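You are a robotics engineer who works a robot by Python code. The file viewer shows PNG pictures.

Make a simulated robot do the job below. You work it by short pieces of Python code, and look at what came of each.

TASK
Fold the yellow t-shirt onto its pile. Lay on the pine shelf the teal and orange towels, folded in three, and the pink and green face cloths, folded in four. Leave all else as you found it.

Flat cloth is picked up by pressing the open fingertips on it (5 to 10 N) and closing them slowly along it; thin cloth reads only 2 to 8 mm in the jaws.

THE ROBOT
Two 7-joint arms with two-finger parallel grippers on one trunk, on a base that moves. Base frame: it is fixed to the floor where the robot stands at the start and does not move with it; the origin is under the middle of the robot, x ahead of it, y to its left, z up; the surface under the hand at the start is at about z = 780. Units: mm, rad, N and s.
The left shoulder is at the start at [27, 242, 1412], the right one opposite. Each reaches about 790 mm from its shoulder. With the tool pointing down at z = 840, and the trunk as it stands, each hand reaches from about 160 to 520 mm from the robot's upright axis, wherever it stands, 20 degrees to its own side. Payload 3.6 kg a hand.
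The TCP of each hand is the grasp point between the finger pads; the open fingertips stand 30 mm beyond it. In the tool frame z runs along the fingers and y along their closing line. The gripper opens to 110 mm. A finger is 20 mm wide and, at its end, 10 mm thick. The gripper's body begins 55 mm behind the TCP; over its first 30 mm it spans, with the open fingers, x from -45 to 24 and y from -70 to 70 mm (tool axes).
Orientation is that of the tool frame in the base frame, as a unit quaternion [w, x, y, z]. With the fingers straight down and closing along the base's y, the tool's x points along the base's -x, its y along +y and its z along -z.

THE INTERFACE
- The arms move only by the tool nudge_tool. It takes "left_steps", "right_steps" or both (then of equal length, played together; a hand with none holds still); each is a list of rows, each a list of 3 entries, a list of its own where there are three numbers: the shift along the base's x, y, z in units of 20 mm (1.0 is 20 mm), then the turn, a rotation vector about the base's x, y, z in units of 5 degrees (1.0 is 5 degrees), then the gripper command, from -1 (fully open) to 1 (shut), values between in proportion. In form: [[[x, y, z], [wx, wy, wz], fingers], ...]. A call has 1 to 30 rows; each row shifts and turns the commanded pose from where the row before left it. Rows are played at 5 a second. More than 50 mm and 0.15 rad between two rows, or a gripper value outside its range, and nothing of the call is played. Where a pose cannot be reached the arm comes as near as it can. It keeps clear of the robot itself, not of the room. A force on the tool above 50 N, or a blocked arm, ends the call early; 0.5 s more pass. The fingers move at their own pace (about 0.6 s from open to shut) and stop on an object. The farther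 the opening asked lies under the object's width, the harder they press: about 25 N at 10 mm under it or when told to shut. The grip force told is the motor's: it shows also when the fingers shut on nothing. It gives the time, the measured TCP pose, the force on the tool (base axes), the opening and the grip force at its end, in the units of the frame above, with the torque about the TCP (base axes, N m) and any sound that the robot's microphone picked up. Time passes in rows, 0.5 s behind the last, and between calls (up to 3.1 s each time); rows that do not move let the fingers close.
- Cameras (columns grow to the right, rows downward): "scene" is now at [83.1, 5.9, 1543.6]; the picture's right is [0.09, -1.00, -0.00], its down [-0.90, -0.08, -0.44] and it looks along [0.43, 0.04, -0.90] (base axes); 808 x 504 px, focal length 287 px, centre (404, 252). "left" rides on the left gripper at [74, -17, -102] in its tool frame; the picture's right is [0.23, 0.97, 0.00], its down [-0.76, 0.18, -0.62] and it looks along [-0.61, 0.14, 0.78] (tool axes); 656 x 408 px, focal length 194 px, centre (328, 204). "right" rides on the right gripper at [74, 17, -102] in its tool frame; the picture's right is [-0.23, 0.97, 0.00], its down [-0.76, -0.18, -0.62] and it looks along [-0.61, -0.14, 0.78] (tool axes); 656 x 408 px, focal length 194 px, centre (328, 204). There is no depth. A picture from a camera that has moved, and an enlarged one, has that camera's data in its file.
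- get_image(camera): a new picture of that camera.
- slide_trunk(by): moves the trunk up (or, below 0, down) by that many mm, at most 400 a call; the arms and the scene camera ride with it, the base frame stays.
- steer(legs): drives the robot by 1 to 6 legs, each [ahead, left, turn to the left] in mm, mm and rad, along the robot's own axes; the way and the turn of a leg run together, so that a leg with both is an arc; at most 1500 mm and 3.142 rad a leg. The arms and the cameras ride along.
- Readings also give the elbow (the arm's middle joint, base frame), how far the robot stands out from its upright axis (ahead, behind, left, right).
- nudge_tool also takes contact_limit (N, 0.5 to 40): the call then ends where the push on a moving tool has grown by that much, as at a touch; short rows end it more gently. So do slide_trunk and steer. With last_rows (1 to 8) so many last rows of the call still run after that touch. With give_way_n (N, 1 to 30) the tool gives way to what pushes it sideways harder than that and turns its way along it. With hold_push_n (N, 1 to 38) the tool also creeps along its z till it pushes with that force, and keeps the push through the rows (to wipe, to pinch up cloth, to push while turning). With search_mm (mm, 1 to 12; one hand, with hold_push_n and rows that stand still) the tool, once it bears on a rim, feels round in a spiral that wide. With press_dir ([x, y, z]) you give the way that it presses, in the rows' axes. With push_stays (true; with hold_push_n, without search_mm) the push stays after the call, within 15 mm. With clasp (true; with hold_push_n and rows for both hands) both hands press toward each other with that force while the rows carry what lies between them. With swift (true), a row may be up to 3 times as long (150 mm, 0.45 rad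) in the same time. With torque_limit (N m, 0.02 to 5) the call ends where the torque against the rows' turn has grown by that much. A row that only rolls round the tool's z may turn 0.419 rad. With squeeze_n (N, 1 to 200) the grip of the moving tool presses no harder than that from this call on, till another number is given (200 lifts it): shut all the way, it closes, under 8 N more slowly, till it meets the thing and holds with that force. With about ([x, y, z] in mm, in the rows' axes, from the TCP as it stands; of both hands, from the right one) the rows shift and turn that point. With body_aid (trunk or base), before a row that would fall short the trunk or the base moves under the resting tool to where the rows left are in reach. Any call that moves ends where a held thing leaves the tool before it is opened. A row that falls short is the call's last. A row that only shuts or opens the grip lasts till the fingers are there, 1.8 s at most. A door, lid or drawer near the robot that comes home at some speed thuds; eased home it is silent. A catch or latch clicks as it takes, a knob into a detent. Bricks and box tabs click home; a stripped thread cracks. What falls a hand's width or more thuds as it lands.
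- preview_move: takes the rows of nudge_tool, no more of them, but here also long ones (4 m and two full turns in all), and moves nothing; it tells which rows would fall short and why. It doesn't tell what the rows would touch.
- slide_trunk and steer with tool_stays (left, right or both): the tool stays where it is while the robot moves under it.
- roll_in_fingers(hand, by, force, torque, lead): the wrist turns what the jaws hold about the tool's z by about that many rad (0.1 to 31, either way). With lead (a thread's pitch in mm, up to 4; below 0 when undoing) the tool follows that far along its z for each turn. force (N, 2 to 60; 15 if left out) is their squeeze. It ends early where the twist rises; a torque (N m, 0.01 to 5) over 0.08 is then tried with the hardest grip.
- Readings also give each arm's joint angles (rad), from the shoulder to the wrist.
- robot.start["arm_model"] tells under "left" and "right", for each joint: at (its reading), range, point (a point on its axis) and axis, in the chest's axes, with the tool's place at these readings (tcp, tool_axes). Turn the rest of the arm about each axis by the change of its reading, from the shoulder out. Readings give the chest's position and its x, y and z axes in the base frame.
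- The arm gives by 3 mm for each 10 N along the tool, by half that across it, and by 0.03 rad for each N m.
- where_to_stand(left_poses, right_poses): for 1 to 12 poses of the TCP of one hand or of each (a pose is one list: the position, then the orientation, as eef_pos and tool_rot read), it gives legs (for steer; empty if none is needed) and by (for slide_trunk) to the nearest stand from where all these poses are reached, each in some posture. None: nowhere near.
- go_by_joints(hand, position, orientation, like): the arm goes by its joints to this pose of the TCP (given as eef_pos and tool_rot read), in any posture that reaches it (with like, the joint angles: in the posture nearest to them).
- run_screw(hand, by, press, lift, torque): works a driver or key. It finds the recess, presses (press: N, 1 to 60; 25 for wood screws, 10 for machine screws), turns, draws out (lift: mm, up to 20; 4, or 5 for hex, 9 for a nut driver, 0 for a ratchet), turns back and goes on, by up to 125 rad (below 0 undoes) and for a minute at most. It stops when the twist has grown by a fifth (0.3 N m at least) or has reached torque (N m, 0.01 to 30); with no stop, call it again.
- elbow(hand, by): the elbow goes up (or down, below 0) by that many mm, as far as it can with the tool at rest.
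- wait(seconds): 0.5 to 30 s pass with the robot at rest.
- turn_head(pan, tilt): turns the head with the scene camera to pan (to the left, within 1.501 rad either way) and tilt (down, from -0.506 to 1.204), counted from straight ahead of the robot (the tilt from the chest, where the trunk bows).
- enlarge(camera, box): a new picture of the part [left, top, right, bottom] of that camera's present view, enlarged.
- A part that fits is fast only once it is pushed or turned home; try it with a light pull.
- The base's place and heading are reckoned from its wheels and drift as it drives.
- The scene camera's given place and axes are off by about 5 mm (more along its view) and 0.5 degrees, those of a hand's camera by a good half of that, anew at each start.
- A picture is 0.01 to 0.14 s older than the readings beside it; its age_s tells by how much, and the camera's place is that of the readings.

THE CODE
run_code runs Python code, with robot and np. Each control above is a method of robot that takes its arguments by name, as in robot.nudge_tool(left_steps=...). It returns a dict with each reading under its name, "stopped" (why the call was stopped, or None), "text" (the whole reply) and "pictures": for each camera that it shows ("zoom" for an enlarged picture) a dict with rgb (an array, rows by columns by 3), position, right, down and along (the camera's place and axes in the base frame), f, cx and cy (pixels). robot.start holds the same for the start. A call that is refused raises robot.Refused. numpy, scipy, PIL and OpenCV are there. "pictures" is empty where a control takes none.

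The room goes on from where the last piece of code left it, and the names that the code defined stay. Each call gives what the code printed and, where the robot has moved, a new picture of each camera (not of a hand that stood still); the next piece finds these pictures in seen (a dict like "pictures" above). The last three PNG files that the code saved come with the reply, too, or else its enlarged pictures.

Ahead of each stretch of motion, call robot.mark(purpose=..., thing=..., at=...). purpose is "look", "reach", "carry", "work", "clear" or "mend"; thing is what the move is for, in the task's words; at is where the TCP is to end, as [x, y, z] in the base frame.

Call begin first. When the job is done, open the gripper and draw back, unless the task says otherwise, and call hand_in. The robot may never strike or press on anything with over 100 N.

Request:
begin()

```text
The code runs in /workdir/runs/start0.
time: 0.0
left_eef_pos: [370.9, 173.0, 922.3]
left_tool_rot: [-0.004, 0.003, 1.0, 0.002]
left_force: [0.0, 0.0, 0.0]
left_torque: [0.0, 0.0, 0.0]
left_gripper_width: 110.0
left_gripper_force: 0.0
left_joint angles: [0.115, -0.073, -0.141, 1.592, 0.66, -2.108, 0.855]
left_elbow: [86.1, 214.9, 1105.1]
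right_eef_pos: [383.7, -145.3, 992.9]
right_tool_rot: [-0.004, -0.003, 1.0, 0.0]
right_force: [0.0, 0.0, 0.0]
right_torque: [0.0, 0.0, 0.0]
right_gripper_width: 110.0
right_gripper_force: 0.1
right_joint angles: [1.218, 0.574, -1.833, 1.724, -2.37, 1.398, -2.274]
right_elbow: [283.0, -388.0, 1304.0]
trunk travel left (down, up): [-526.0, 238.0]
robot x, y, heading: [-1.5, 2.9, 0.001]
stands out: [440.0, 270.0, 300.0, 460.0]
chest position: [8.0, -0.0, 1412.1]
chest axes: [[0.9998, 0.0, -0.0208], [0.0, 1.0, 0.0], [0.0208, 0.0, 0.9998]]
head pan, tilt: [0.094, 1.119]
at 0 s; pictures: scene, right, left
```

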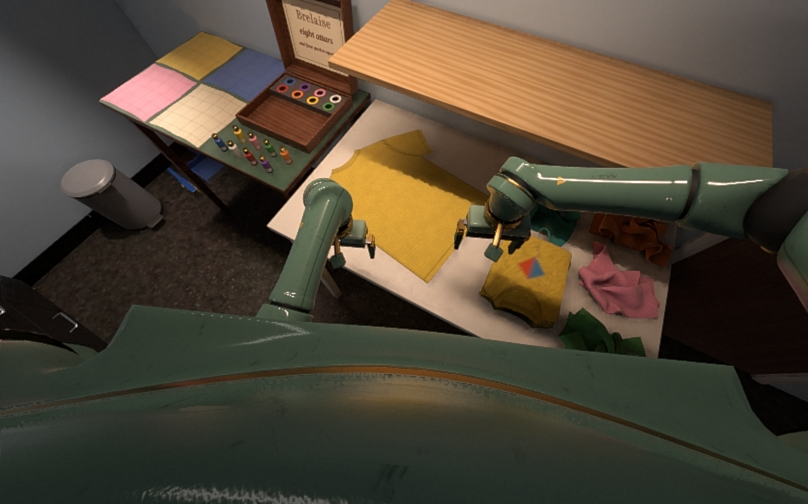

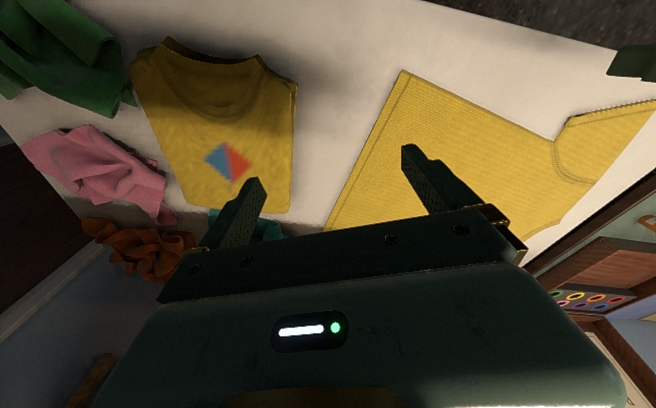

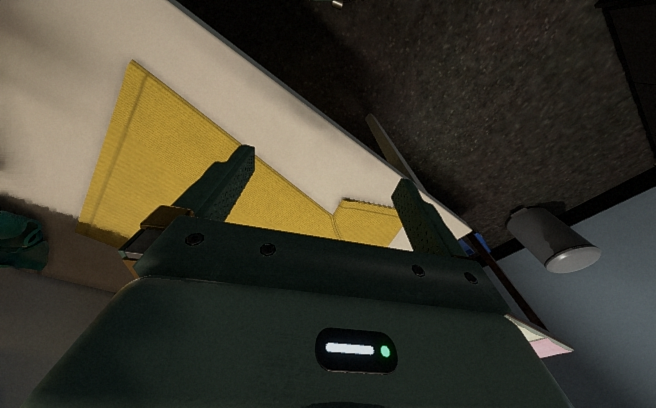

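```python
import json
print({k:(v if k not in ('pictures','text') else '...') for k,v in robot.start.items()})
p=robot.start['pictures']['scene']
print({k:v for k,v in p.items() if k!='rgb'})
z1=robot.enlarge(camera='scene',box=[250,80,520,320])
z2=robot.enlarge(camera='scene',box=[460,160,720,380])
z3=robot.enlarge(camera='scene',box=[300,0,808,260])
print(z1['text'])
```

```text
{'stopped': None, 'text': '...', 'time': 0.0, 'left_eef_pos': [370.9, 173.0, 922.3], 'left_tool_rot': [-0.004, 0.003, 1.0, 0.002], 'left_force': [0.0, 0.0, 0.0], 'left_torque': [0.0, 0.0, 0.0], 'left_gripper_width': 110.0, 'left_gripper_force': 0.0, 'left_joint angles': [0.115, -0.073, -0.141, 1.592, 0.66, -2.108, 0.855], 'left_elbow': [86.1, 214.9, 1105.1], 'right_eef_pos': [383.7, -145.3, 992.9], 'right_tool_rot': [-0.004, -0.003, 1.0, 0.0], 'right_force': [0.0, 0.0, 0.0], 'right_torque': [0.0, 0.0, 0.0], 'right_gripper_width': 110.0, 'right_gripper_force': 0.1, 'right_joint angles': [1.218, 0.574, -1.833, 1.724, -2.37, 1.398, -2.274], 'right_elbow': [283.0, -388.0, 1304.0], 'trunk travel left (down, up)': [-526.0, 238.0], 'robot x, y, heading': [-1.5, 2.9, 0.001], 'stands out': [440.0, 270.0, 300.0, 460.0], 'chest position': [8.0, -0.0, 1412.1], 'chest axes': [[0.9998, 0.0, -0.0208], [0.0, 1.0, 0.0], [0.0208, 0.0, 0.9998]], 'head pan, tilt': [0.094, 1.119], 'pictures': '...', 'arm_model': {'left': {'at': [0.11572, -0.07383, -0.14067, 1.59191, 0.66043, -2.10836, 0.85539], 'range': [[-1.15192, 2.96706], [-0.40143, 2.56563], [-2.56563, 2.56563], [0.03491, 2.51327], [-2.86234, 2.86234], [-2.86234, 2.86234], [-3.00197, 3.00197]], 'point': [[19.5, 173.7, 0.2], [19.5, 241.8, 0.2], [30.3, 234.9, -92.5], [84.2, 214.7, -305.2], [178.4, 199.7, -320.5], [370.3, 172.6, -292.0], [371.0, 172.7, -347.0]],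 'axis': [[0.0, -1.0, 0.0], [0.9933, 0.0, 0.1158], [-0.1155, 0.0739, 0.9906], [-0.1478, -0.9874, 0.0564], [-0.9796, 0.1383, -0.1458], [-0.6634, -0.5653, 0.4903], [-0.0127, -0.0027, 0.9999]], 'slides': [False, False, False, False, False, False, False], 'tcp': [372.7, 173.1, -482.0], 'tool_axes': [[-0.9999, 0.0061, -0.0127], [0.0061, 1.0, 0.0027], [0.0127, 0.0027, -0.9999]]}, 'right': {'at': [1.21824, 0.57509, -1.83347, 1.72439, -2.36963, 1.39731, -2.27434], 'range': [[-1.15192, 2.96706], [-0.40143, 2.56563], [-2.56563, 2.56563], [0.03491, 2.51327], [-2.86234, 2.86234], [-2.86234, 2.86234], [-3.00197, 3.00197]], 'point': [[19.5, -173.6, 0.3], [19.5, -241.6, 0.3], [93.2, -292.6, -26.8], [277.0, -387.7, -102.4], [327.1, -318.3, -147.3], [381.6, -145.2, -220.9], [382.3, -145.1, -275.9]], 'axis': [[0.0, -1.0, 0.0], [-0.3449, 0.0, -0.9386], [0.7876, -0.5439, -0.2894], [0.4657, 0.2179, 0.8577], [0.2782, 0.884, -0.3757], [-0.6572, 0.5567, -0.508], [0.0124, 0.0006, -0.9999]], 'slides': [False, False, False, False, False, False, False], 'tcp': [384.0, -145.1, -410.8], 'tool_axes': [[-0.9999, -0.0057, -0.0124], [-0.0057, 1.0, 0.0005], [0.0124, 0.0006, -0.9999]]}}}
{'position': array([  83.1,    5.9, 1543.6]), 'right': array([ 9.400e-02, -9.956e-01, -1.000e-04]), 'down': array([-0.8961, -0.0846, -0.4358]), 'along': array([ 0.4338,  0.041 , -0.9001]), 'f': 286.6, 'cx': 404.0, 'cy': 252.0, 'age_s': 0.04}
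2.10 times; it has an f, cx and cy of its own
at 0 s; pictures: 002_zoom.png, 003_zoom.png, 004_zoom.png
```

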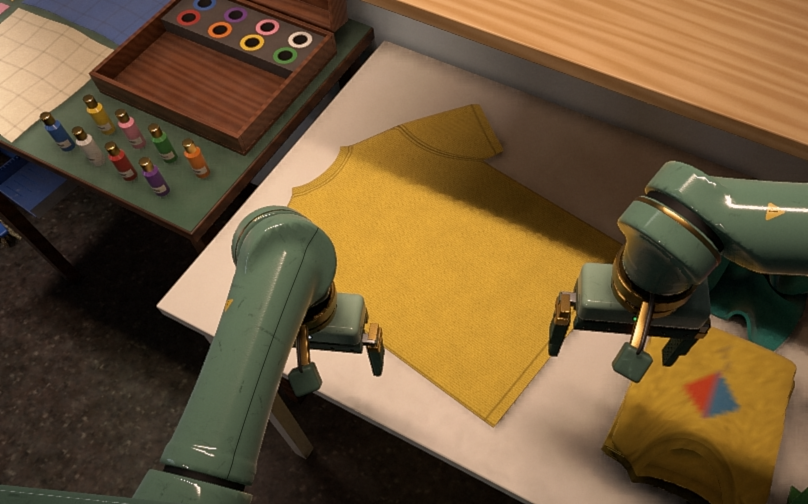

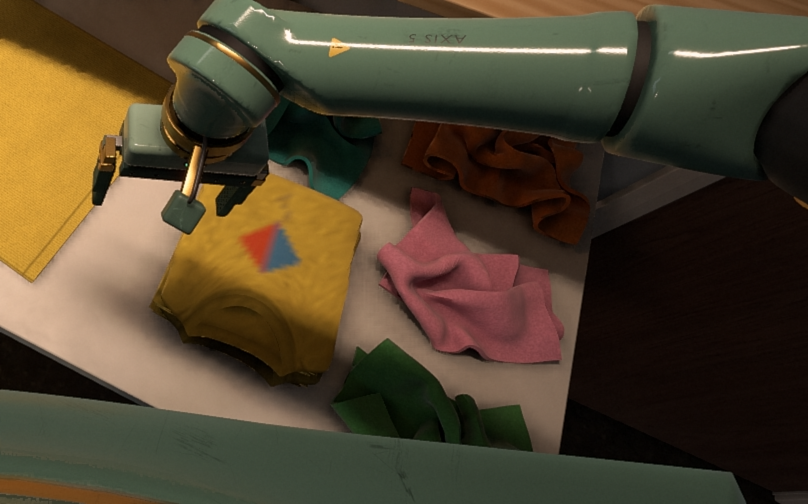

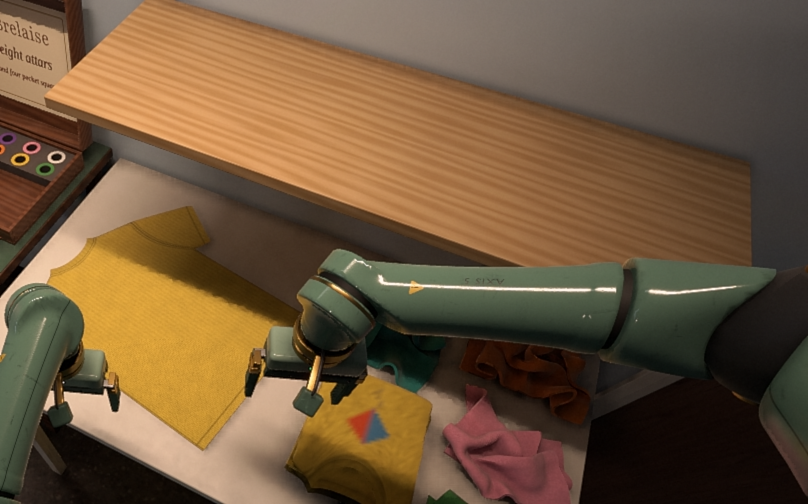

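```python
import cv2
from PIL import Image, ImageDraw
from scipy.spatial.transform import Rotation as Rot
np.set_printoptions(precision=1,suppress=True)
def ray(p,u,v):
    d=np.array(p['along'])+np.array(p['right'])*(u-p['cx'])/p['f']+np.array(p['down'])*(v-p['cy'])/p['f']
    return np.array(p['position'],float),d/np.linalg.norm(d)
def hit(p,u,v,z=780):
    o,d=ray(p,u,v); return o+d*(z-o[2])/d[2]
def proj(p,P):
    P=np.asarray(P,float); d=P-np.array(p['position']); a=d@np.array(p['along'])
    return np.stack([p['cx']+p['f']*(d@np.array(p['right']))/a,p['cy']+p['f']*(d@np.array(p['down']))/a],-1),a
def tri(obs):
    A=np.zeros((3,3));b=np.zeros(3)
    for p,u,v in obs:
        o,d=ray(p,u,v);M=np.eye(3)-np.outer(d,d);A+=M;b+=M@o
    X=np.linalg.solve(A,b)
    return X,[float(np.linalg.norm(np.cross(X-ray(p,u,v)[0],ray(p,u,v)[1]))) for p,u,v in obs]
def top(p,z=780,xr=(0,1000),yr=(-800,700),s=1.0,name=None,gain=1.0,grid=100):
    xs=np.arange(xr[1],xr[0],-1/s); ys=np.arange(yr[1],yr[0],-1/s)
    X,Y=np.meshgrid(xs,ys,indexing='ij'); P=np.stack([X,Y,np.full_like(X,z)],-1)
    uv,a=proj(p,P); uv[a<=0]=-10
    im=cv2.remap(np.ascontiguousarray(p['rgb']),uv[...,0].astype('f4'),uv[...,1].astype('f4'),cv2.INTER_CUBIC)
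    im=np.clip(255*(im/255.)**(1/gain),0,255).astype('u1')
    I=Image.fromarray(im);D=ImageDraw.Draw(I,'RGBA')
    if grid:
      for x in range(int(np.ceil(xr[0]/grid))*grid,int(xr[1])+1,grid):
        r=(xr[1]-x)*s;D.line([0,r,I.width,r],fill=(255,255,255,60));D.text((2,r),str(x),fill=(0,255,255,255))
      for y in range(int(np.ceil(yr[0]/grid))*grid,int(yr[1])+1,grid):
        c=(yr[1]-y)*s;D.line([c,0,c,I.height],fill=(255,255,255,60));D.text((c+2,2),str(y),fill=(0,255,255,255))
    if name:I.save(name)
    return I
S0=robot.start['pictures']
top(S0['scene'],name='t1.png',gain=1.4,s=0.9)
top(S0['right'],name='t2.png',gain=1.4,s=0.9)
top(S0['left'],name='t3.png',gain=1.4,s=0.9)
```

```text
at 0 s; pictures: t1.png, t2.png, t3.png
```

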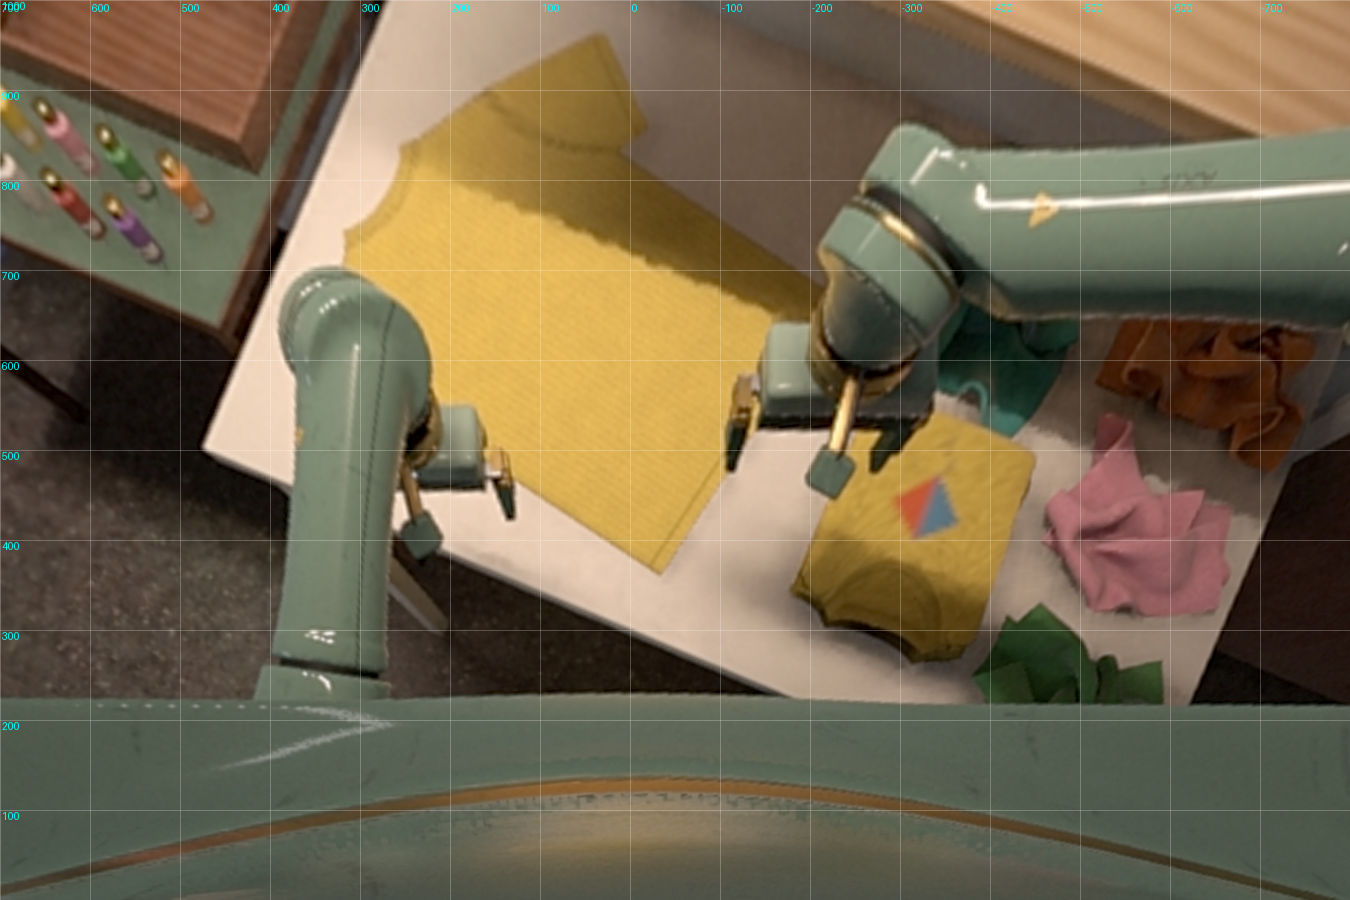

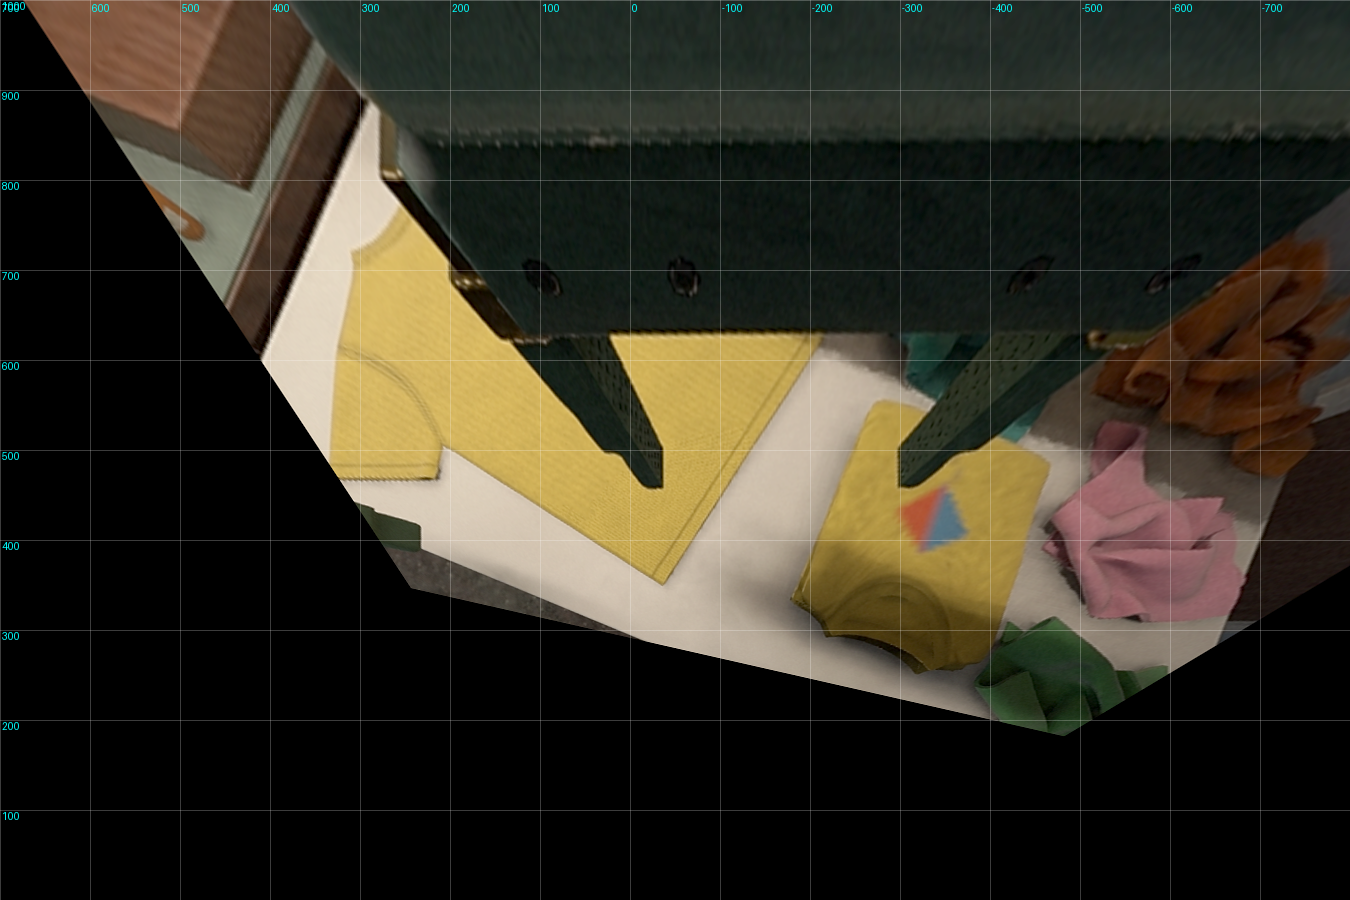

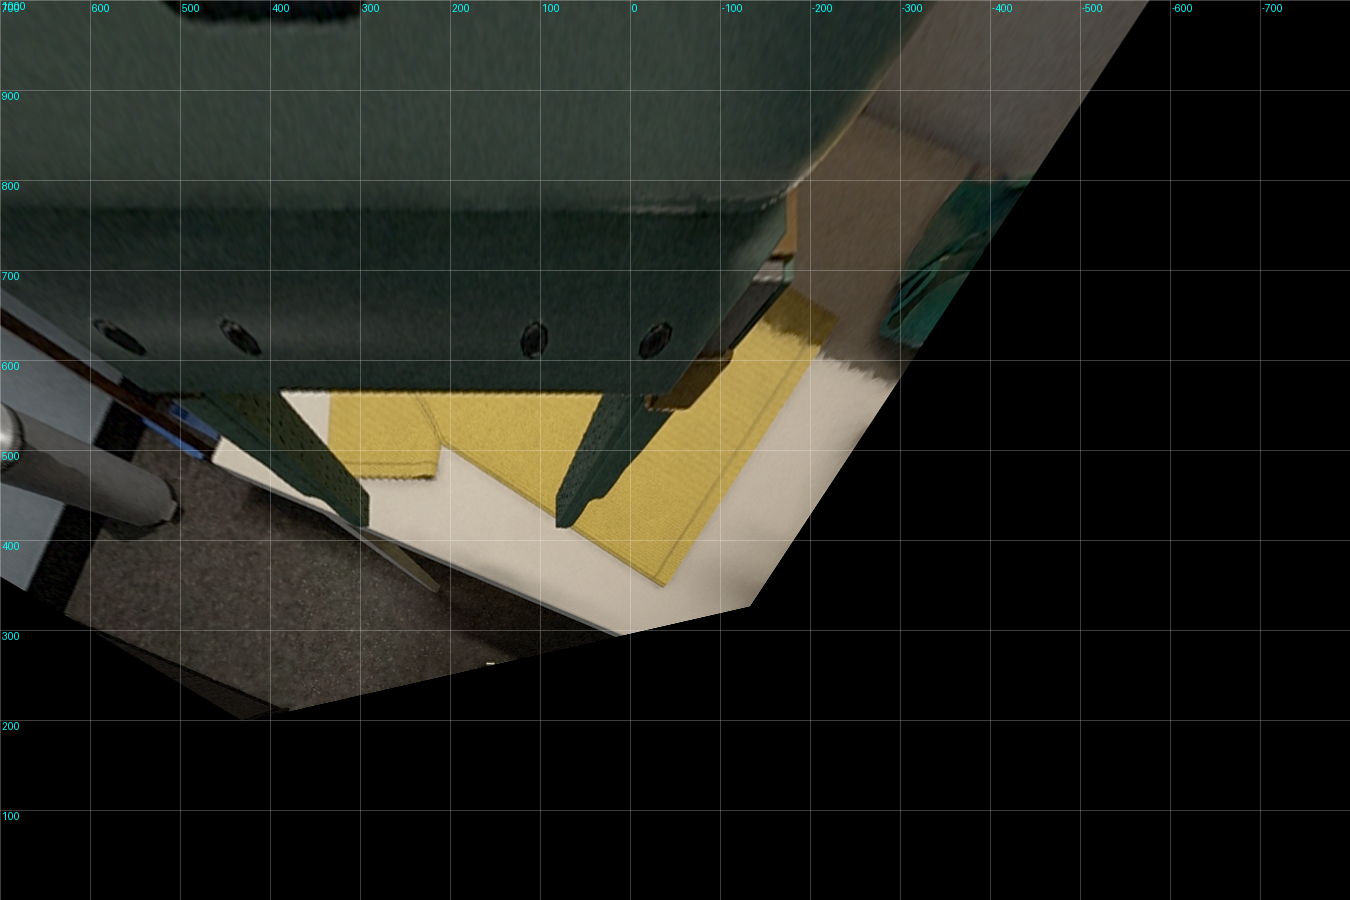

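```python
def save(p,name,gain=1.4,s=1):
    im=np.clip(255*(p['rgb']/255.)**(1/gain),0,255).astype('u1')
    if s!=1: im=cv2.resize(im,None,fx=s,fy=s,interpolation=cv2.INTER_CUBIC)
    Image.fromarray(im).save(name)
def zoom(cam,box,name=None,gain=1.4,s=1):
    p=robot.enlarge(camera=cam,box=[int(b) for b in box])['pictures']['zoom']
    if name: save(p,name,gain,s)
    return p
za=zoom('right',[0,0,320,290],'a.png',1.6,1.6)
zb=zoom('right',[500,150,656,408],'b.png',1.8,1.6)
zc=zoom('left',[0,120,200,408],'c.png',2.0,1.6)
print(za['rgb'].shape,za['f'],za['cx'],za['cy'])
```

```text
(408, 656, 3) 272.5 461.5 287.0
at 0 s; pictures: a.png, b.png, c.png
```

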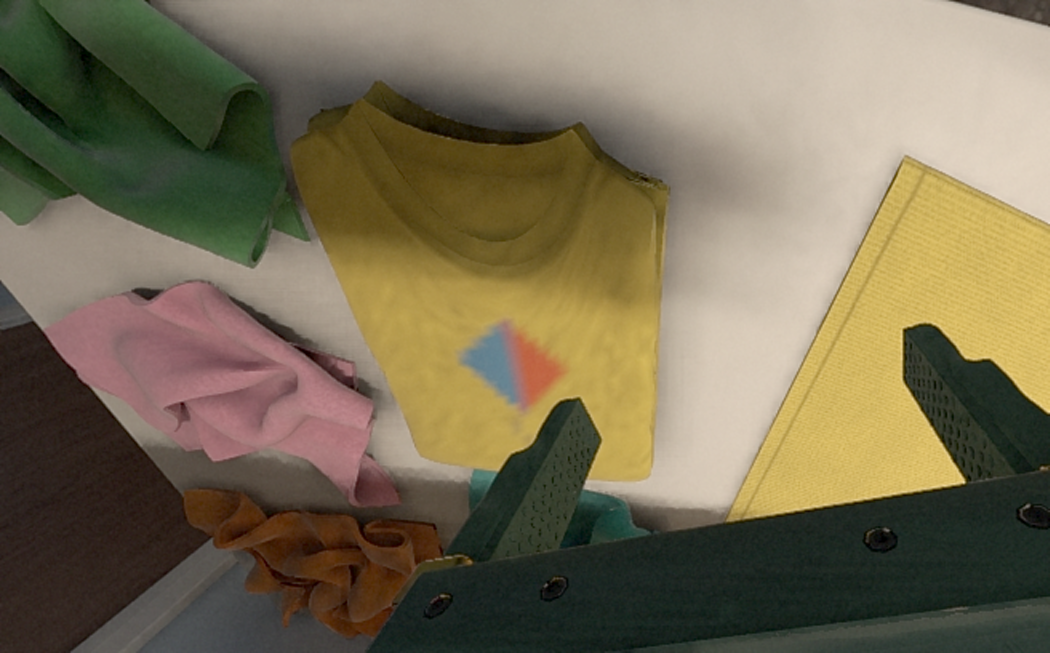

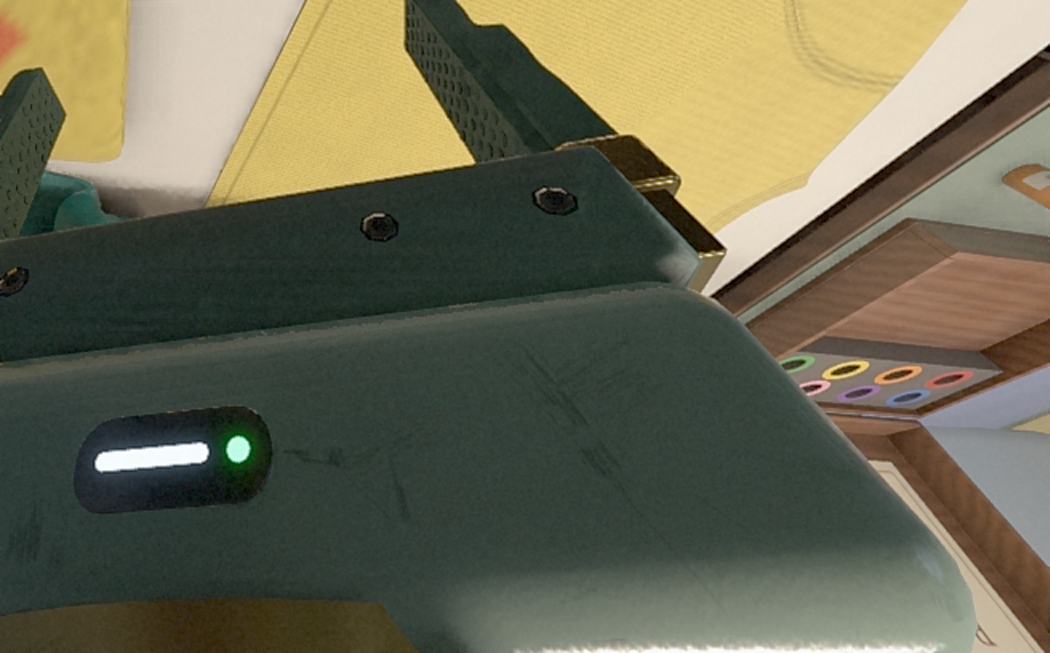

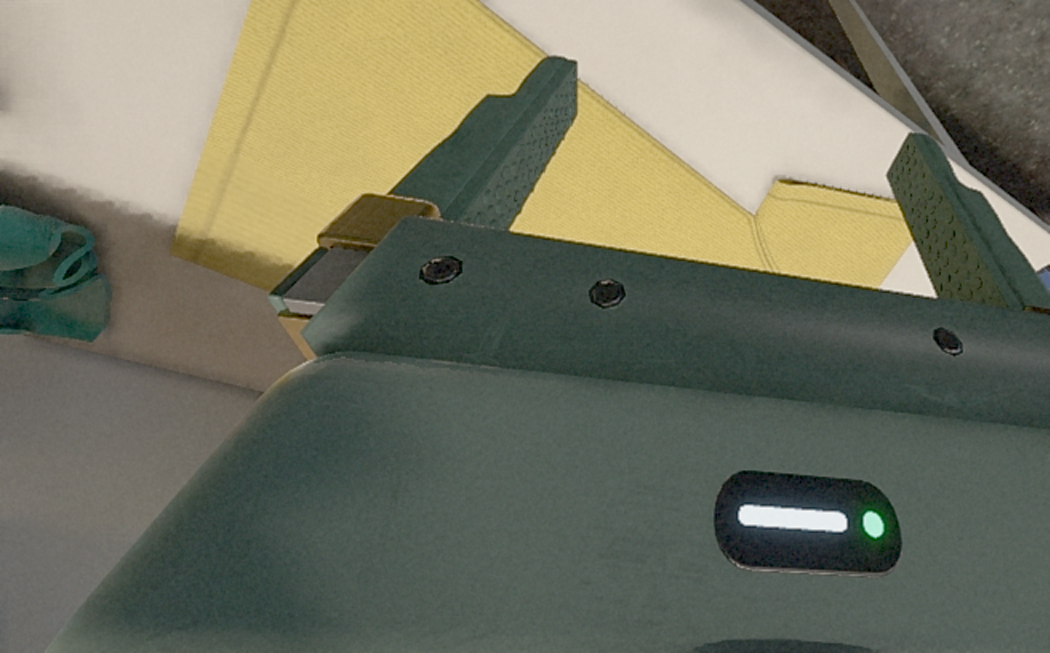

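```python
sc=S0['scene']
Z1=z1['pictures']['zoom'];Z2=z2['pictures']['zoom'];Z3=z3['pictures']['zoom']
FL=hit(Z1,158,306);BL=hit(Z1,384,41);F2=hit(Z1,533,503);R1=hit(Z2,591,240);R2=hit(Z2,561,452)
print(FL,BL,F2,R1,R2)
for A,B in((FL,F2),(FL,BL),(R2,R1)):
    d=B-A;print(np.degrees(np.arctan2(d[1],d[0])),np.linalg.norm(d))
TH=np.radians(-23.0)
ea=np.array([np.cos(TH),np.sin(TH),0]);el=np.array([-np.sin(TH),np.cos(TH),0])
def T(P): P=np.asarray(P,float);return np.stack([P@ea,P@el,P[...,2]],-1)
def B(q): q=np.asarray(q,float);return q[...,0:1]*ea+q[...,1:2]*el+q[...,2:3]*np.array([0,0,1.])
for P in(FL,BL,F2,R1,R2):print(T(P))
for z in (1050,1100,1130,1150,1200):
    print(z,[T(hit(Z3,u,v,z))[:2] for u,v in((46,96),(146,0),(751,163),(751,260),(500,258),(180,0))])
# shirt
for n,(u,v) in dict(hemN=(495,427),slvF1=(478,103),slvF2=(504,153),pitF=(484,161),shF=(400,125),neckF=(342,147),neckN=(292,189)).items():print(n,T(hit(Z1,u,v)))
print('hand hem',T(hit(S0['left'],133,60)),T(hit(S0['right'],403,69)),T(hit(S0['left'],78,232)))
```

```text
[501.6 469.  780. ] [1112.8  217.4  780. ] [263.3 -90.3 780. ] [ 483.1 -735.1  780. ] [ 218.6 -623.7  780. ]
-113.07518058755811 607.9693288691558
-22.375889084100553 661.049162387513
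-22.840895753792395 287.0573426587051
[278.4 627.7 780. ]
[939.4 634.9 780. ]
[277.6  19.8 780. ]
[ 732.  -487.9  780. ]
[ 444.9 -488.7  780. ]
1050 [array([713.3, 624.8]), array([1085.5,  630.8]), array([1106.4, -475.2]), array([ 872.7, -471.8]), array([ 707.8, -158.8]), array([1119.3,  568.1])]
1100 [array([648.5, 565.4]), array([983. , 570.7]), array([1001.8, -423.2]), array([ 791.9, -420.1]), array([ 643.6, -138.9]), array([1013.5,  514.4])]
1130 [array([609.7, 529.7]), array([921.6, 534.7]), array([ 939.1, -392. ]), array([ 743.3, -389.2]), array([ 605.1, -126.9]), array([949.9, 482.2])]
1150 [array([583.8, 505.9]), array([880.6, 510.7]), array([ 897.2, -371.3]), array([ 711. , -368.5]), array([ 579.5, -119. ]), array([907.6, 460.7])]
1200 [array([519.1, 446.5]), array([778.2, 450.6]), array([ 792.7, -319.3]), array([ 630.1, -316.9]), array([515.3, -99. ]), array([801.7, 407. ])]
hemN [345.8 107.  780. ]
slvF1 [877.1 403.  780. ]
slvF2 [792.2 310.4 780. ]
pitF [760.1 332.1 780. ]
shF [764.7 498.1 780. ]
neckF [673.4 559.1 780. ]
neckN [556.6 581.2 780. ]
hand hem [334.5 103.4 780. ] [335.9 105.5 780. ] [683.9  43.8 780. ]
at 0 s; pictures: none, as the robot has not moved
```

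```python
np.set_printoptions(precision=2,suppress=True)
def unit(v): v=np.asarray(v,float);return v/np.linalg.norm(v)
RT=np.stack([ea,el,[0,0,1.]],1)   # table -> base
def ori(yaw=0,pitch=0,roll=0):
    """yaw (deg, table frame), pitch>0: fingers lean ahead; roll>0: fingers lean to the left (before yaw)"""
    R0=np.array([[-1,0,0],[0,1,0],[0,0,-1.]])
    return RT@Rot.from_euler('z',yaw,degrees=True).as_matrix()@Rot.from_euler('y',-pitch,degrees=True).as_matrix()@Rot.from_euler('x',roll,degrees=True).as_matrix()@R0
def quat(R): q=Rot.from_matrix(R).as_quat();return [q[3],q[0],q[1],q[2]]
def mat(q): return Rot.from_quat([q[1],q[2],q[3],q[0]]).as_matrix()
def tcp(tipT,R): return B(tipT)-30*R[:,2]
def pose(tipT,R): return [float(x) for x in list(tcp(tipT,R))+quat(R)]
print(T(ori(0,30)[:,2]),T(ori(0,0,30)[:,2]))
# pile
for n,o in dict(top=[(Z2,279,221),(za,523/1.6,411/1.6)],bot=[(Z2,267,274),(za,506/1.6,321/1.6)],red=[(Z2,239,236),(za,568/1.6,369/1.6)],blue=[(Z2,302,261),(za,459/1.6,358/1.6)]).items():
    X,e=tri(o);print(n,T(X),e)
print('leg',T(hit(Z1,307,458,0)))
for tl,pt in (((840,400,780),30),((760,440,780),30),((740,470,780),20)):
    r=robot.where_to_stand(left_poses=[pose(tl,ori(-10,pt))],right_poses=[pose((670,65,780),ori(-10,pt))]);print(r['text'])
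r=robot.preview_move(left_steps=[[[10,5,-3],[0,0,0],-1]]);print(r)
```

```text
[ 0.5  -0.   -0.87] [-0.    0.5  -0.87]
top [ 542.2  -125.6   814.92] [4.555587572011927, 4.555587572011995]
bot [ 474.4  -133.8   806.68] [3.4563258812252724, 3.4563258812251823]
red [486.46 -83.51 838.33] [4.044864027918885, 4.044864027918768]
blue [ 502.17 -162.93  819.17] [4.003916076443713, 4.003916076443627]
leg [309.34 576.47   0.  ]
legs: [[225.0, 75.0, 0.0], [0.0, 0.0, -0.524]]
by: -300.0
legs: [[225.0, 75.0, 0.0], [0.0, 0.0, -0.262]]
by: -300.0
legs: [[225.0, 75.0, 0.0], [0.0, 0.0, -0.262]]
by: -300.0
{'stopped': None, 'text': 'left hand would fall short: row 1 (row 1: the arm is stretched; short by 57.0 mm and 0.0 rad; the last pose is in reach with the trunk moved by -200.0 mm; with body_aid the robot looks for a place from which the rows are in reach)', 'left hand would fall short': 'row 1 (row 1: the arm is stretched; short by 57.0 mm and 0.0 rad; the last pose is in reach with the trunk moved by -200.0 mm; with body_aid the robot looks for a place from which the rows are in reach)', 'pictures': {}}
at 0 s; pictures: scene
```

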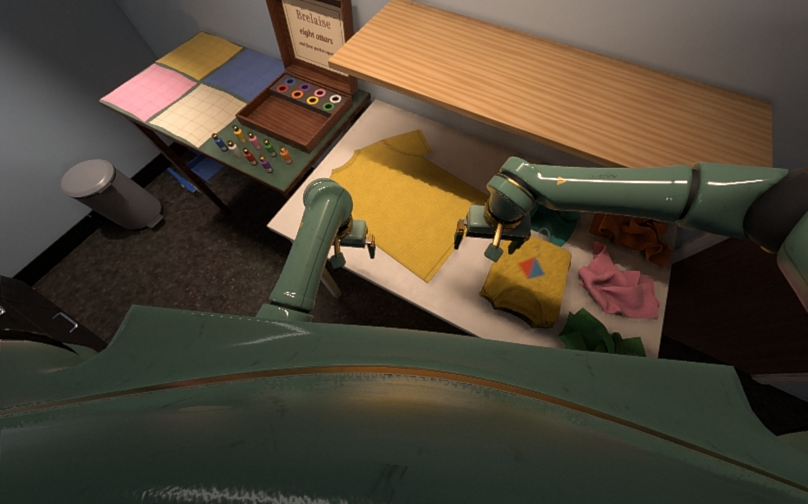

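```python
AM=robot.start['arm_model']
def fk(hand,q,full=False):
    m=AM[hand];R=np.eye(3);t=np.zeros(3);pts=[];axs=[]
    for i in range(7):
        p=np.array(m['point'][i]);a=unit(m['axis'][i])
        pts.append(R@p+t);axs.append(R@a)
        Ri=Rot.from_rotvec(a*(q[i]-m['at'][i])).as_matrix()
        t=t+R@(p-Ri@p);R=R@Ri
    P=R@np.array(m['tcp'])+t;Rt=R@np.array(m['tool_axes']).T
    return (P,Rt,np.array(pts),np.array(axs)) if full else (P,Rt)
def ik(hand,P,R,q0,it=60):
    q=np.array(q0,float);rg=np.array(AM[hand]['range'])
    for k in range(it):
        p,r,pts,axs=fk(hand,q,True)
        e=np.r_[(P-p)/300,Rot.from_matrix(R@r.T).as_rotvec()]
        if np.linalg.norm(e)<1e-3:break
        J=np.vstack([np.cross(axs,p-pts).T/300,axs.T])
        dq=J.T@np.linalg.solve(J@J.T+1e-3*np.eye(6),e)
        dq*=min(1,0.3/np.abs(dq).max());q=np.clip(q+dq,rg[:,0],rg[:,1])
    return q,np.linalg.norm(e[:3])*300,np.linalg.norm(e[3:])
st=robot.start
def prev(hand,P,R,n=1):
    p0=np.array(st[hand+'_eef_pos']);R0=mat(st[hand+'_tool_rot'])
    row=[list((np.array(P)-p0)/20/n),list(np.degrees(Rot.from_matrix(R@R0.T).as_rotvec())/5/n),-1]
    return robot.preview_move(**{hand+'_steps':[row]*n})['text']
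Rd=np.array([[-1,0,0],[0,1,0],[0,0,-1.]])
for z in (720,800,900):
    print(z,prev('left',[0,0,z],Rd,15)[:600])
```

```text
720 left hand would fall short: row 10, 11, 12, 13, 14, 15 (row 10: the arm would meet the robot's body; short by 14.0 mm and 0.0 rad; no clear posture reaches the last pose from here; it does with the base -141.0 mm ahead and -141.0 to the left; with body_aid the robot looks for a place from which the rows are in reach)
800 left hand would fall short: row 10, 11, 12, 13, 14, 15 (row 10: the arm would meet the robot's body; short by 13.0 mm and 0.0 rad; no clear posture reaches the last pose from here; it does with the base 200.0 mm ahead and 0.0 to the left; with body_aid the robot looks for a place from which the rows are in reach)
900 left hand would fall short: row 10, 11, 12, 13, 14, 15 (row 10: the arm would meet the robot's body; short by 16.0 mm and 0.0 rad; no clear posture reaches the last pose from here; it does with the base 200.0 mm ahead and 0.0 to the left; with body_aid the robot looks for a place from which the rows are in reach)
at 0 s; pictures: scene
```

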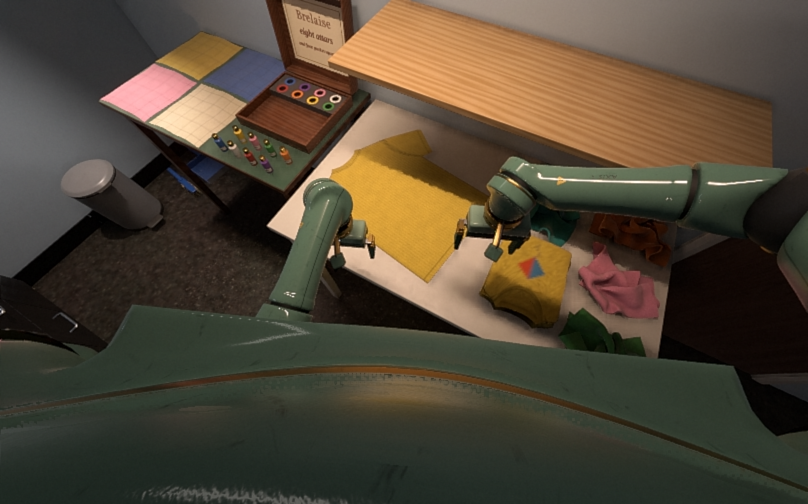

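```python
def show(r,keys=None):
    global st
    if 'left_eef_pos' in r: st=r
    print('t',r.get('time'),'stopped:',r.get('stopped'))
    for h in('left','right'):
        R=mat(r[h+'_tool_rot']);tip=T(np.array(r[h+'_eef_pos'])+30*R[:,2])
        print(h,'tip',tip,'dir',T(R[:,2]),'y',T(R[:,1]),'F',T(np.array(r[h+'_force'],float)),'w',r[h+'_gripper_width'],r[h+'_gripper_force'],'elb',T(np.array(r[h+'_elbow'])).round(),'q',np.array(r[h+'_joint angles']))
    x,y,hd=r['robot x, y, heading'];print('base',T(np.array([x,y,0]))[:2],round(np.degrees(hd-TH),1),'chest',T(np.array(r['chest position'])),r['chest axes'][0],r['stands out'])
    known=('stopped','text','time','pictures','trunk travel left (down, up)','robot x, y, heading','stands out','chest position','chest axes','head pan, tilt')
    for k,v in r.items():
        if k not in known and not any(k==h+s for h in('left','right') for s in('_eef_pos','_tool_rot','_force','_torque','_gripper_width','_gripper_force','_joint angles','_elbow')):print('  ',k,':',v)
robot.mark(purpose='reach',thing='yellow t-shirt',at=[float(x) for x in B([835,390,810])])
r=robot.slide_trunk(by=-230,tool_stays='both');show(r);print(r['text'])
```

```text
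t 0.7 stopped: None
left tip [273.81 304.34 892.1 ] dir [-0.01 -0.   -1.  ] y [-0.39  0.92  0.  ] F [0. 0. 0.] w 110.0 0.1 elb [  -4.  227. 1096.] q [ 0.12 -0.09 -0.13  1.62  0.67 -2.15  0.86]
right tip [409.37  16.2  963.  ] dir [-0.01 -0.   -1.  ] y [-0.4   0.92  0.  ] F [0.2 0.3 0. ] w 110.0 0.0 elb [ 414. -248. 1300.] q [ 1.24  0.58 -1.83  1.75 -2.37  1.42 -2.27]
base [-2.51  2.08] 23.1 chest [   8.36    3.33 1403.3 ] [0.9997, 0.0, -0.0234] [440.0, 270.0, 300.0, 460.0]
   left hand out of reach, approached as far as the arm can : row 1
time: 0.7
left_eef_pos: [371.2, 173.1, 922.1]
left_tool_rot: [-0.004, 0.003, 1.0, 0.001]
left_force: [0.0, 0.0, 0.0]
left_torque: [0.01, 0.0, -0.01]
left_gripper_width: 110.0
left_gripper_force: 0.1
left_joint angles: [0.115, -0.089, -0.126, 1.625, 0.67, -2.154, 0.864]
left_elbow: [85.1, 210.1, 1095.8]
left hand out of reach, approached as far as the arm can: row 1
right_eef_pos: [383.4, -145.1, 993.0]
right_tool_rot: [-0.004, -0.003, 1.0, 0.001]
right_force: [0.3, 0.2, 0.0]
right_torque: [-0.03, 0.05, 0.0]
right_gripper_width: 110.0
right_gripper_force: 0.0
right_joint angles: [1.237, 0.585, -1.831, 1.752, -2.367, 1.417, -2.271]
right_elbow: [284.0, -389.9, 1300.1]
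trunk travel left (down, up): [-517.0, 246.0]
robot x, y, heading: [-1.5, 2.9, 0.001]
stands out: [440.0, 270.0, 300.0, 460.0]
chest position: [9.0, -0.2, 1403.3]
chest axes: [[0.9997, 0.0, -0.0234], [0.0, 1.0, 0.0002], [0.0234, -0.0002, 0.9997]]
head pan, tilt: [0.094, 1.119]
at 1 s; pictures: scene
```

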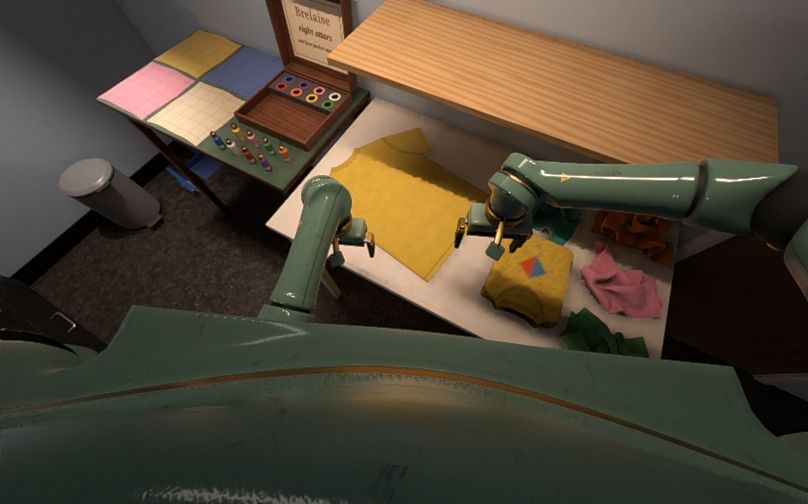

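```python
from scipy.interpolate import PchipInterpolator
from scipy.spatial.transform import Slerp
W={'left':110.,'right':110.}
def cur(h):
    R=mat(st[h+'_tool_rot']);return T(np.array(st[h+'_eef_pos'])+30*R[:,2]),R
def g(w): return float(np.clip(1-2*w/110,-1,1))
def plan(left=None,right=None,v=40,wv=0.13,ease=True,nmin=2,n=None):
    """waypoints (tipT,R,width); same count for both hands. returns rows"""
    H={h:w for h,w in(('left',left),('right',right)) if w}
    K=len(next(iter(H.values())));D={}
    for h,wp in H.items():
        p0,R0=cur(h);P=[p0];Rs=[R0];Ws=[W[h]]
        for w in wp:
            P.append(np.array(w[0],float) if w[0] is not None else P[-1]);Rs.append(w[1] if len(w)>1 and w[1] is not None else Rs[-1]);Ws.append(w[2] if len(w)>2 and w[2] is not None else Ws[-1])
        D[h]=(np.array(P),Rot.from_matrix(np.array(Rs)),np.array(Ws,float))
    seg=np.zeros(K)+0.05
    for h,(P,Rs,Ws) in D.items():
        seg=np.maximum(seg,np.linalg.norm(np.diff(P,axis=0),axis=1)/v);seg=np.maximum(seg,(Rs[1:]*Rs[:-1].inv()).magnitude()/wv)
    u=np.r_[0,np.cumsum(seg)];uu=np.linspace(0,u[-1],400);F={};c=np.zeros(399)+1e-4
    for h,(P,Rs,Ws) in D.items():
        f=PchipInterpolator(u,P);s=Slerp(u,Rs);F[h]=(f,s,Ws)
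        Rm=s(uu);tc=B(f(uu))-30*Rm.as_matrix()[:,:,2]
        c=np.maximum(c,np.linalg.norm(np.diff(tc,axis=0),axis=1)/v);c=np.maximum(c,(Rm[1:]*Rm[:-1].inv()).magnitude()/wv)
    C=np.r_[0,np.cumsum(c)]
    N=n or max(nmin,int(np.ceil(C[-1]+(1.3 if ease else 0))))
    wt=np.ones(N)
    if ease and N>=4: wt[0]=0.55;wt[-1]=0.35;wt[-2]=0.8
    us=np.interp(np.r_[0,np.cumsum(wt)]/wt.sum()*C[-1],C,uu).clip(0,u[-1]);out={};info={}
    for h,(f,s,Ws) in F.items():
        Rm=s(us);tc=B(f(us))-30*Rm.as_matrix()[:,:,2];ws=np.interp(us,u,Ws)
        out[h+'_steps']=[[[float(x) for x in (tc[i+1]-tc[i])/20],[float(x) for x in np.degrees((Rm[i+1]*Rm[i].inv()).as_rotvec())/5],g(ws[i+1])] for i in range(N)]
        info[h]=Ws[-1]
    return out,info
def pv(left=None,right=None,**k):
    rows,_=plan(left,right,**k);n=len(next(iter(rows.values())))
    if n>30: rows,_=plan(left,right,n=30)
    t=robot.preview_move(**rows)['text'];print(n,'rows;',t);return 'short' not in t or 'no row' in t
def go(left=None,right=None,v=40,wv=0.13,ease=True,n=None,quiet=False,**kw):
    global st
    rows,info=plan(left,right,v,wv,ease,n=n);N=len(next(iter(rows.values())))
    nc=int(np.ceil(N/30));sz=int(np.ceil(N/nc))
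    for i in range(0,N,sz):
        r=robot.nudge_tool(**{k:x[i:i+sz] for k,x in rows.items()},**kw);st=r
        if r['stopped']:break
    W.update(info)
    if not quiet or r['stopped'] or any('reach' in k or 'short' in k for k in r):show(r)
    return r
def mark(p,thing,tipT): robot.mark(purpose=p,thing=thing,at=[float(x) for x in B(np.array(tipT,float))+[0,0,30]])
Lw=[(T(np.array([500,235,905.])),ori(23,35),40)];Rw=[(T(np.array([500,-235,915.])),ori(23,35),40)]
pv(Lw,Rw)
```

```text
7 rows; right hand would fall short: row 6, 7 (row 6: joint 5 at its end (1 is at the shoulder); short by 17.0 mm and 0.07 rad; another posture of the arm reaches the last pose; with body_aid the robot looks for a place from which the rows are in reach)
at 1 s; pictures: scene
```

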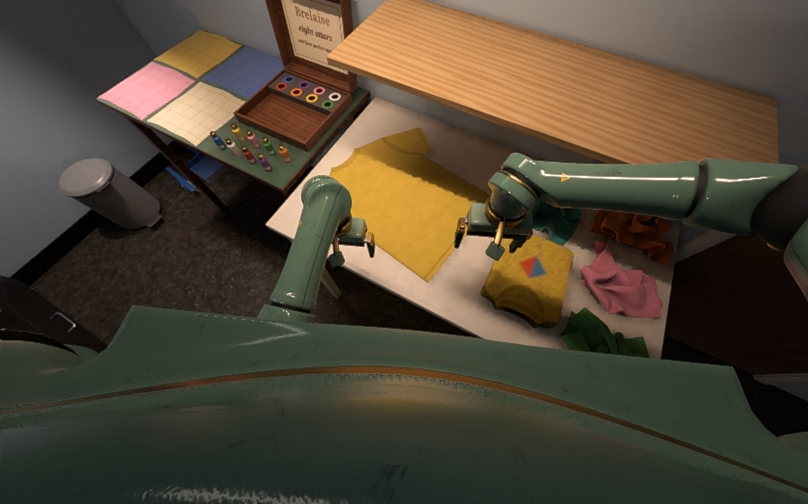

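```python
def chest(st_=None):
    s=st_ or st;return np.array(s['chest position']),np.array(s['chest axes']).T
def sols(hand,P,R,n=150,ch=None):
    c,A=ch or chest();Pc=A.T@(np.array(P)-c);Rc=A.T@R;rg=np.array(AM[hand]['range']);out=[];rs=np.random.RandomState(0)
    for i in range(n):
        q,e,er=ik(hand,Pc,Rc,rs.uniform(rg[:,0],rg[:,1]))
        if e<1 and er<0.01: out.append((q,c+A@fk(hand,q,True)[2][3]))
    return out
for h,y in(('left',235),('right',-235)):
    R=ori(23,35);P=np.array([500,y,910.])-30*R[:,2]
    s=sols(h,P,R);s.sort(key=lambda t:(t[0][5]>0,t[1][1]*np.sign(y)))
    print(h)
    for q,e in s[::4]:print(q,e.round())
```

```text
left
[ 0.2  -0.4   0.45  1.57  0.16 -1.18 -0.17] [ 105.  131. 1120.]
[ 0.2  -0.4   0.45  1.57  0.16 -1.18 -0.17] [ 105.  131. 1120.]
[ 0.18 -0.36  0.4   1.57  0.18 -1.19 -0.11] [ 101.  142. 1115.]
[ 0.13 -0.21  0.21  1.57  0.24 -1.21  0.1 ] [  89.  183. 1101.]
[ 0.11  0.01 -0.03  1.57  0.33 -1.23  0.37] [  84.  243. 1095.]
[ 1.47  0.45 -2.57  1.57  0.46 -0.79  2.45] [ 311.  363. 1342.]
[ 0.35  0.56 -0.78  1.57  0.52 -1.15  1.11] [ 137.  391. 1150.]
[ 0.48  0.65 -1.    1.57  0.54 -1.11  1.27] [ 159.  410. 1174.]
[ 0.65  0.71 -1.26  1.57  0.56 -1.06  1.45] [ 185.  424. 1202.]
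[ 0.98  0.73 -1.75  1.57  0.56 -0.97  1.76] [ 232.  427. 1254.]
[ 0.95  0.73 -1.7   1.57  0.56 -0.98  1.72] [ 227.  428. 1248.]
[ 0.2  -0.4   0.45  1.57  2.66  1.18  2.33] [ 105.  131. 1120.]
[ 0.14 -0.24  0.24  1.57  2.71  1.21  2.53] [  91.  175. 1103.]
[ 0.12  0.14 -0.17  1.57  2.84  1.23  3.  ] [  88.  280. 1098.]
right
[ 0.2  -0.4   0.45  1.57  0.16 -1.18 -0.17] [ 105. -132. 1120.]
[ 0.2  -0.4   0.45  1.57  0.16 -1.18 -0.17] [ 105. -132. 1120.]
[ 0.18 -0.36  0.4   1.57  0.18 -1.19 -0.11] [ 101. -142. 1115.]
[ 0.13 -0.21  0.21  1.57  0.24 -1.21  0.1 ] [  89. -183. 1101.]
[ 0.11  0.   -0.03  1.57  0.33 -1.23  0.37] [  85. -243. 1095.]
[ 1.47  0.45 -2.57  1.57  0.46 -0.79  2.45] [ 311. -363. 1342.]
[ 0.35  0.56 -0.78  1.57  0.52 -1.15  1.11] [ 137. -391. 1150.]
[ 0.48  0.65 -1.    1.57  0.54 -1.11  1.27] [ 159. -410. 1173.]
[ 0.65  0.71 -1.26  1.57  0.56 -1.06  1.45] [ 185. -424. 1202.]
[ 0.98  0.73 -1.75  1.57  0.56 -0.97  1.76] [ 232. -427. 1253.]
[ 0.94  0.73 -1.7   1.57  0.56 -0.98  1.72] [ 227. -428. 1248.]
[ 0.2  -0.4   0.45  1.57  2.66  1.18  2.33] [ 105. -132. 1120.]
[ 0.14 -0.24  0.24  1.57  2.71  1.21  2.54] [  91. -175. 1103.]
[ 0.12  0.14 -0.17  1.57  2.84  1.23  3.  ] [  88. -280. 1098.]
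at 1 s; pictures: none, as the robot has not moved
```

```python
c,A=chest()
R=ori(23,35);P=np.array([470,-235,925.])-30*R[:,2]
qg,e,er=ik('right',A.T@(P-c),A.T@R,[0.25,0.4,-0.55,1.57,0.45,-1.2,0.9]);print(qg,e)
q0=np.array(st['right_joint angles'])
for t in np.linspace(0,1,11):
    p,r,pts,_=fk('right',q0+(qg-q0)*t,True)
    print(round(t,1),'tip',T(c+A@(p+30*r[:,2])).round(),'wrist',T(c+A@pts[5]).round(),'cam',T(c+A@(p+r@[74,17,-102])).round())
```

```text
[ 0.14  0.46 -0.51  1.73  0.48 -1.27  0.96] 0.01447183985928485
0.0 tip [409.  16. 963.] wrist [ 411.   16. 1183.] cam [ 335.    2. 1096.]
0.1 tip [346.  88. 977.] wrist [ 402.   25. 1181.] cam [ 308.   60. 1122.]
0.2 tip [ 309.  156. 1020.] wrist [ 396.   31. 1178.] cam [ 311.  108. 1165.]
0.3 tip [ 308.  209. 1078.] wrist [ 394.   32. 1176.] cam [ 347.  134. 1205.]
0.4 tip [ 344.  240. 1132.] wrist [ 394.   29. 1172.] cam [ 405.  133. 1222.]
0.5 tip [ 407.  242. 1163.] wrist [ 396.   22. 1166.] cam [ 464.  107. 1206.]
0.6 tip [ 479.  216. 1161.] wrist [ 399.   11. 1158.] cam [ 502.   65. 1161.]
0.7 tip [ 539.  166. 1125.] wrist [ 403.   -5. 1148.] cam [ 506.   19. 1102.]
0.8 tip [ 570.  102. 1063.] wrist [ 406.  -26. 1136.] cam [ 481.  -21. 1047.]
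0.9 tip [564.  33. 991.] wrist [ 408.  -52. 1121.] cam [ 438.  -50. 1009.]
1.0 tip [524. -33. 925.] wrist [ 408.  -82. 1105.] cam [392. -70. 991.]
at 1 s; pictures: none, as the robot has not moved
```

```python
r=go(left=[(T(np.array([480,250,905.])),ori(23,35),40)],right=[(None,None,40)])
R=ori(23,35);P=np.array([440,-250,925.])-30*R[:,2]
qg,e,er=ik('right',A.T@(P-c),A.T@R,[0.2,0.45,-0.5,1.75,0.48,-1.27,0.96]);print(qg,e)
r=robot.go_by_joints(hand='right',position=[float(x) for x in P],orientation=[float(x) for x in quat(R)],like=[float(x) for x in qg]);show(r)
if not r['stopped']:
    r=robot.slide_trunk(by=-220,tool_stays='both');show(r)
```

```text
t 2.5 stopped: None
left tip [344.08 417.28 905.3 ] dir [ 0.53  0.22 -0.82] y [-0.39  0.92 -0.  ] F [0.33 0.25 0.1 ] w 40.3 0.0 elb [ -56.  311. 1100.] q [ 0.07  0.24 -0.22  1.63  0.43 -1.21  0.59]
right tip [409.8   16.06 962.8 ] dir [-0.01 -0.   -1.  ] y [-0.4   0.92  0.  ] F [0.05 0.13 0.  ] w 40.3 0.0 elb [ 414. -248. 1300.] q [ 1.24  0.58 -1.83  1.75 -2.36  1.41 -2.27]
base [-2.51  2.08] 23.1 chest [   8.01    3.4  1403.8 ] [0.9997, 0.0, -0.0231] [490.0, 270.0, 370.0, 460.0]
   left joints allow a turn about the tool's z of : [5.411, -0.873]
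   right joints allow a turn about the tool's z of : [5.585, -1.047]
[ 0.05  0.53 -0.49  1.83  0.48 -1.26  0.98] 0.053112307395739626
t 6.7 stopped: None
left tip [343.75 417.03 905.2 ] dir [ 0.53  0.22 -0.82] y [-0.39  0.92 -0.  ] F [0.32 0.03 0.2 ] w 40.3 0.0 elb [ -56.  311. 1100.] q [ 0.07  0.23 -0.22  1.63  0.43 -1.21  0.59]
right tip [502.61 -58.42 924.24] dir [ 0.53  0.23 -0.82] y [-0.39  0.92  0.  ] F [0.09 0.04 0.1 ] w 40.3 0.1 elb [ 202. -331. 1125.] q [ 0.03  0.51 -0.46  1.83  0.48 -1.26  0.96]
base [-2.51  2.08] 23.1 chest [   7.82    3.32 1403.4 ] [0.9997, 0.0, -0.023] [490.0, 270.0, 370.0, 460.0]
t 10.4 stopped: None
left tip [344.09 417.66 906.24] dir [ 0.53  0.22 -0.82] y [-0.39  0.92 -0.  ] F [0.5 0.1 0.3] w 40.3 0.2 elb [ 41. 293. 879.] q [ 0.31  0.04  0.01  2.31  0.93 -2.37  0.9 ]
right tip [503.33 -58.07 925.41] dir [ 0.53  0.22 -0.82] y [-0.39  0.92 -0.  ] F [-0.32 -0.03  0.2 ] w 40.3 0.0 elb [ 287. -302.  916.] q [ 0.31  0.52 -0.22  2.48  1.25 -2.38  1.45]
base [-2.51  2.08] 23.1 chest [  49.67   21.19 1184.8 ] [0.9888, 0.0, -0.1494] [490.0, 270.0, 310.0, 460.0]
at 10 s; pictures: scene, right, left
```

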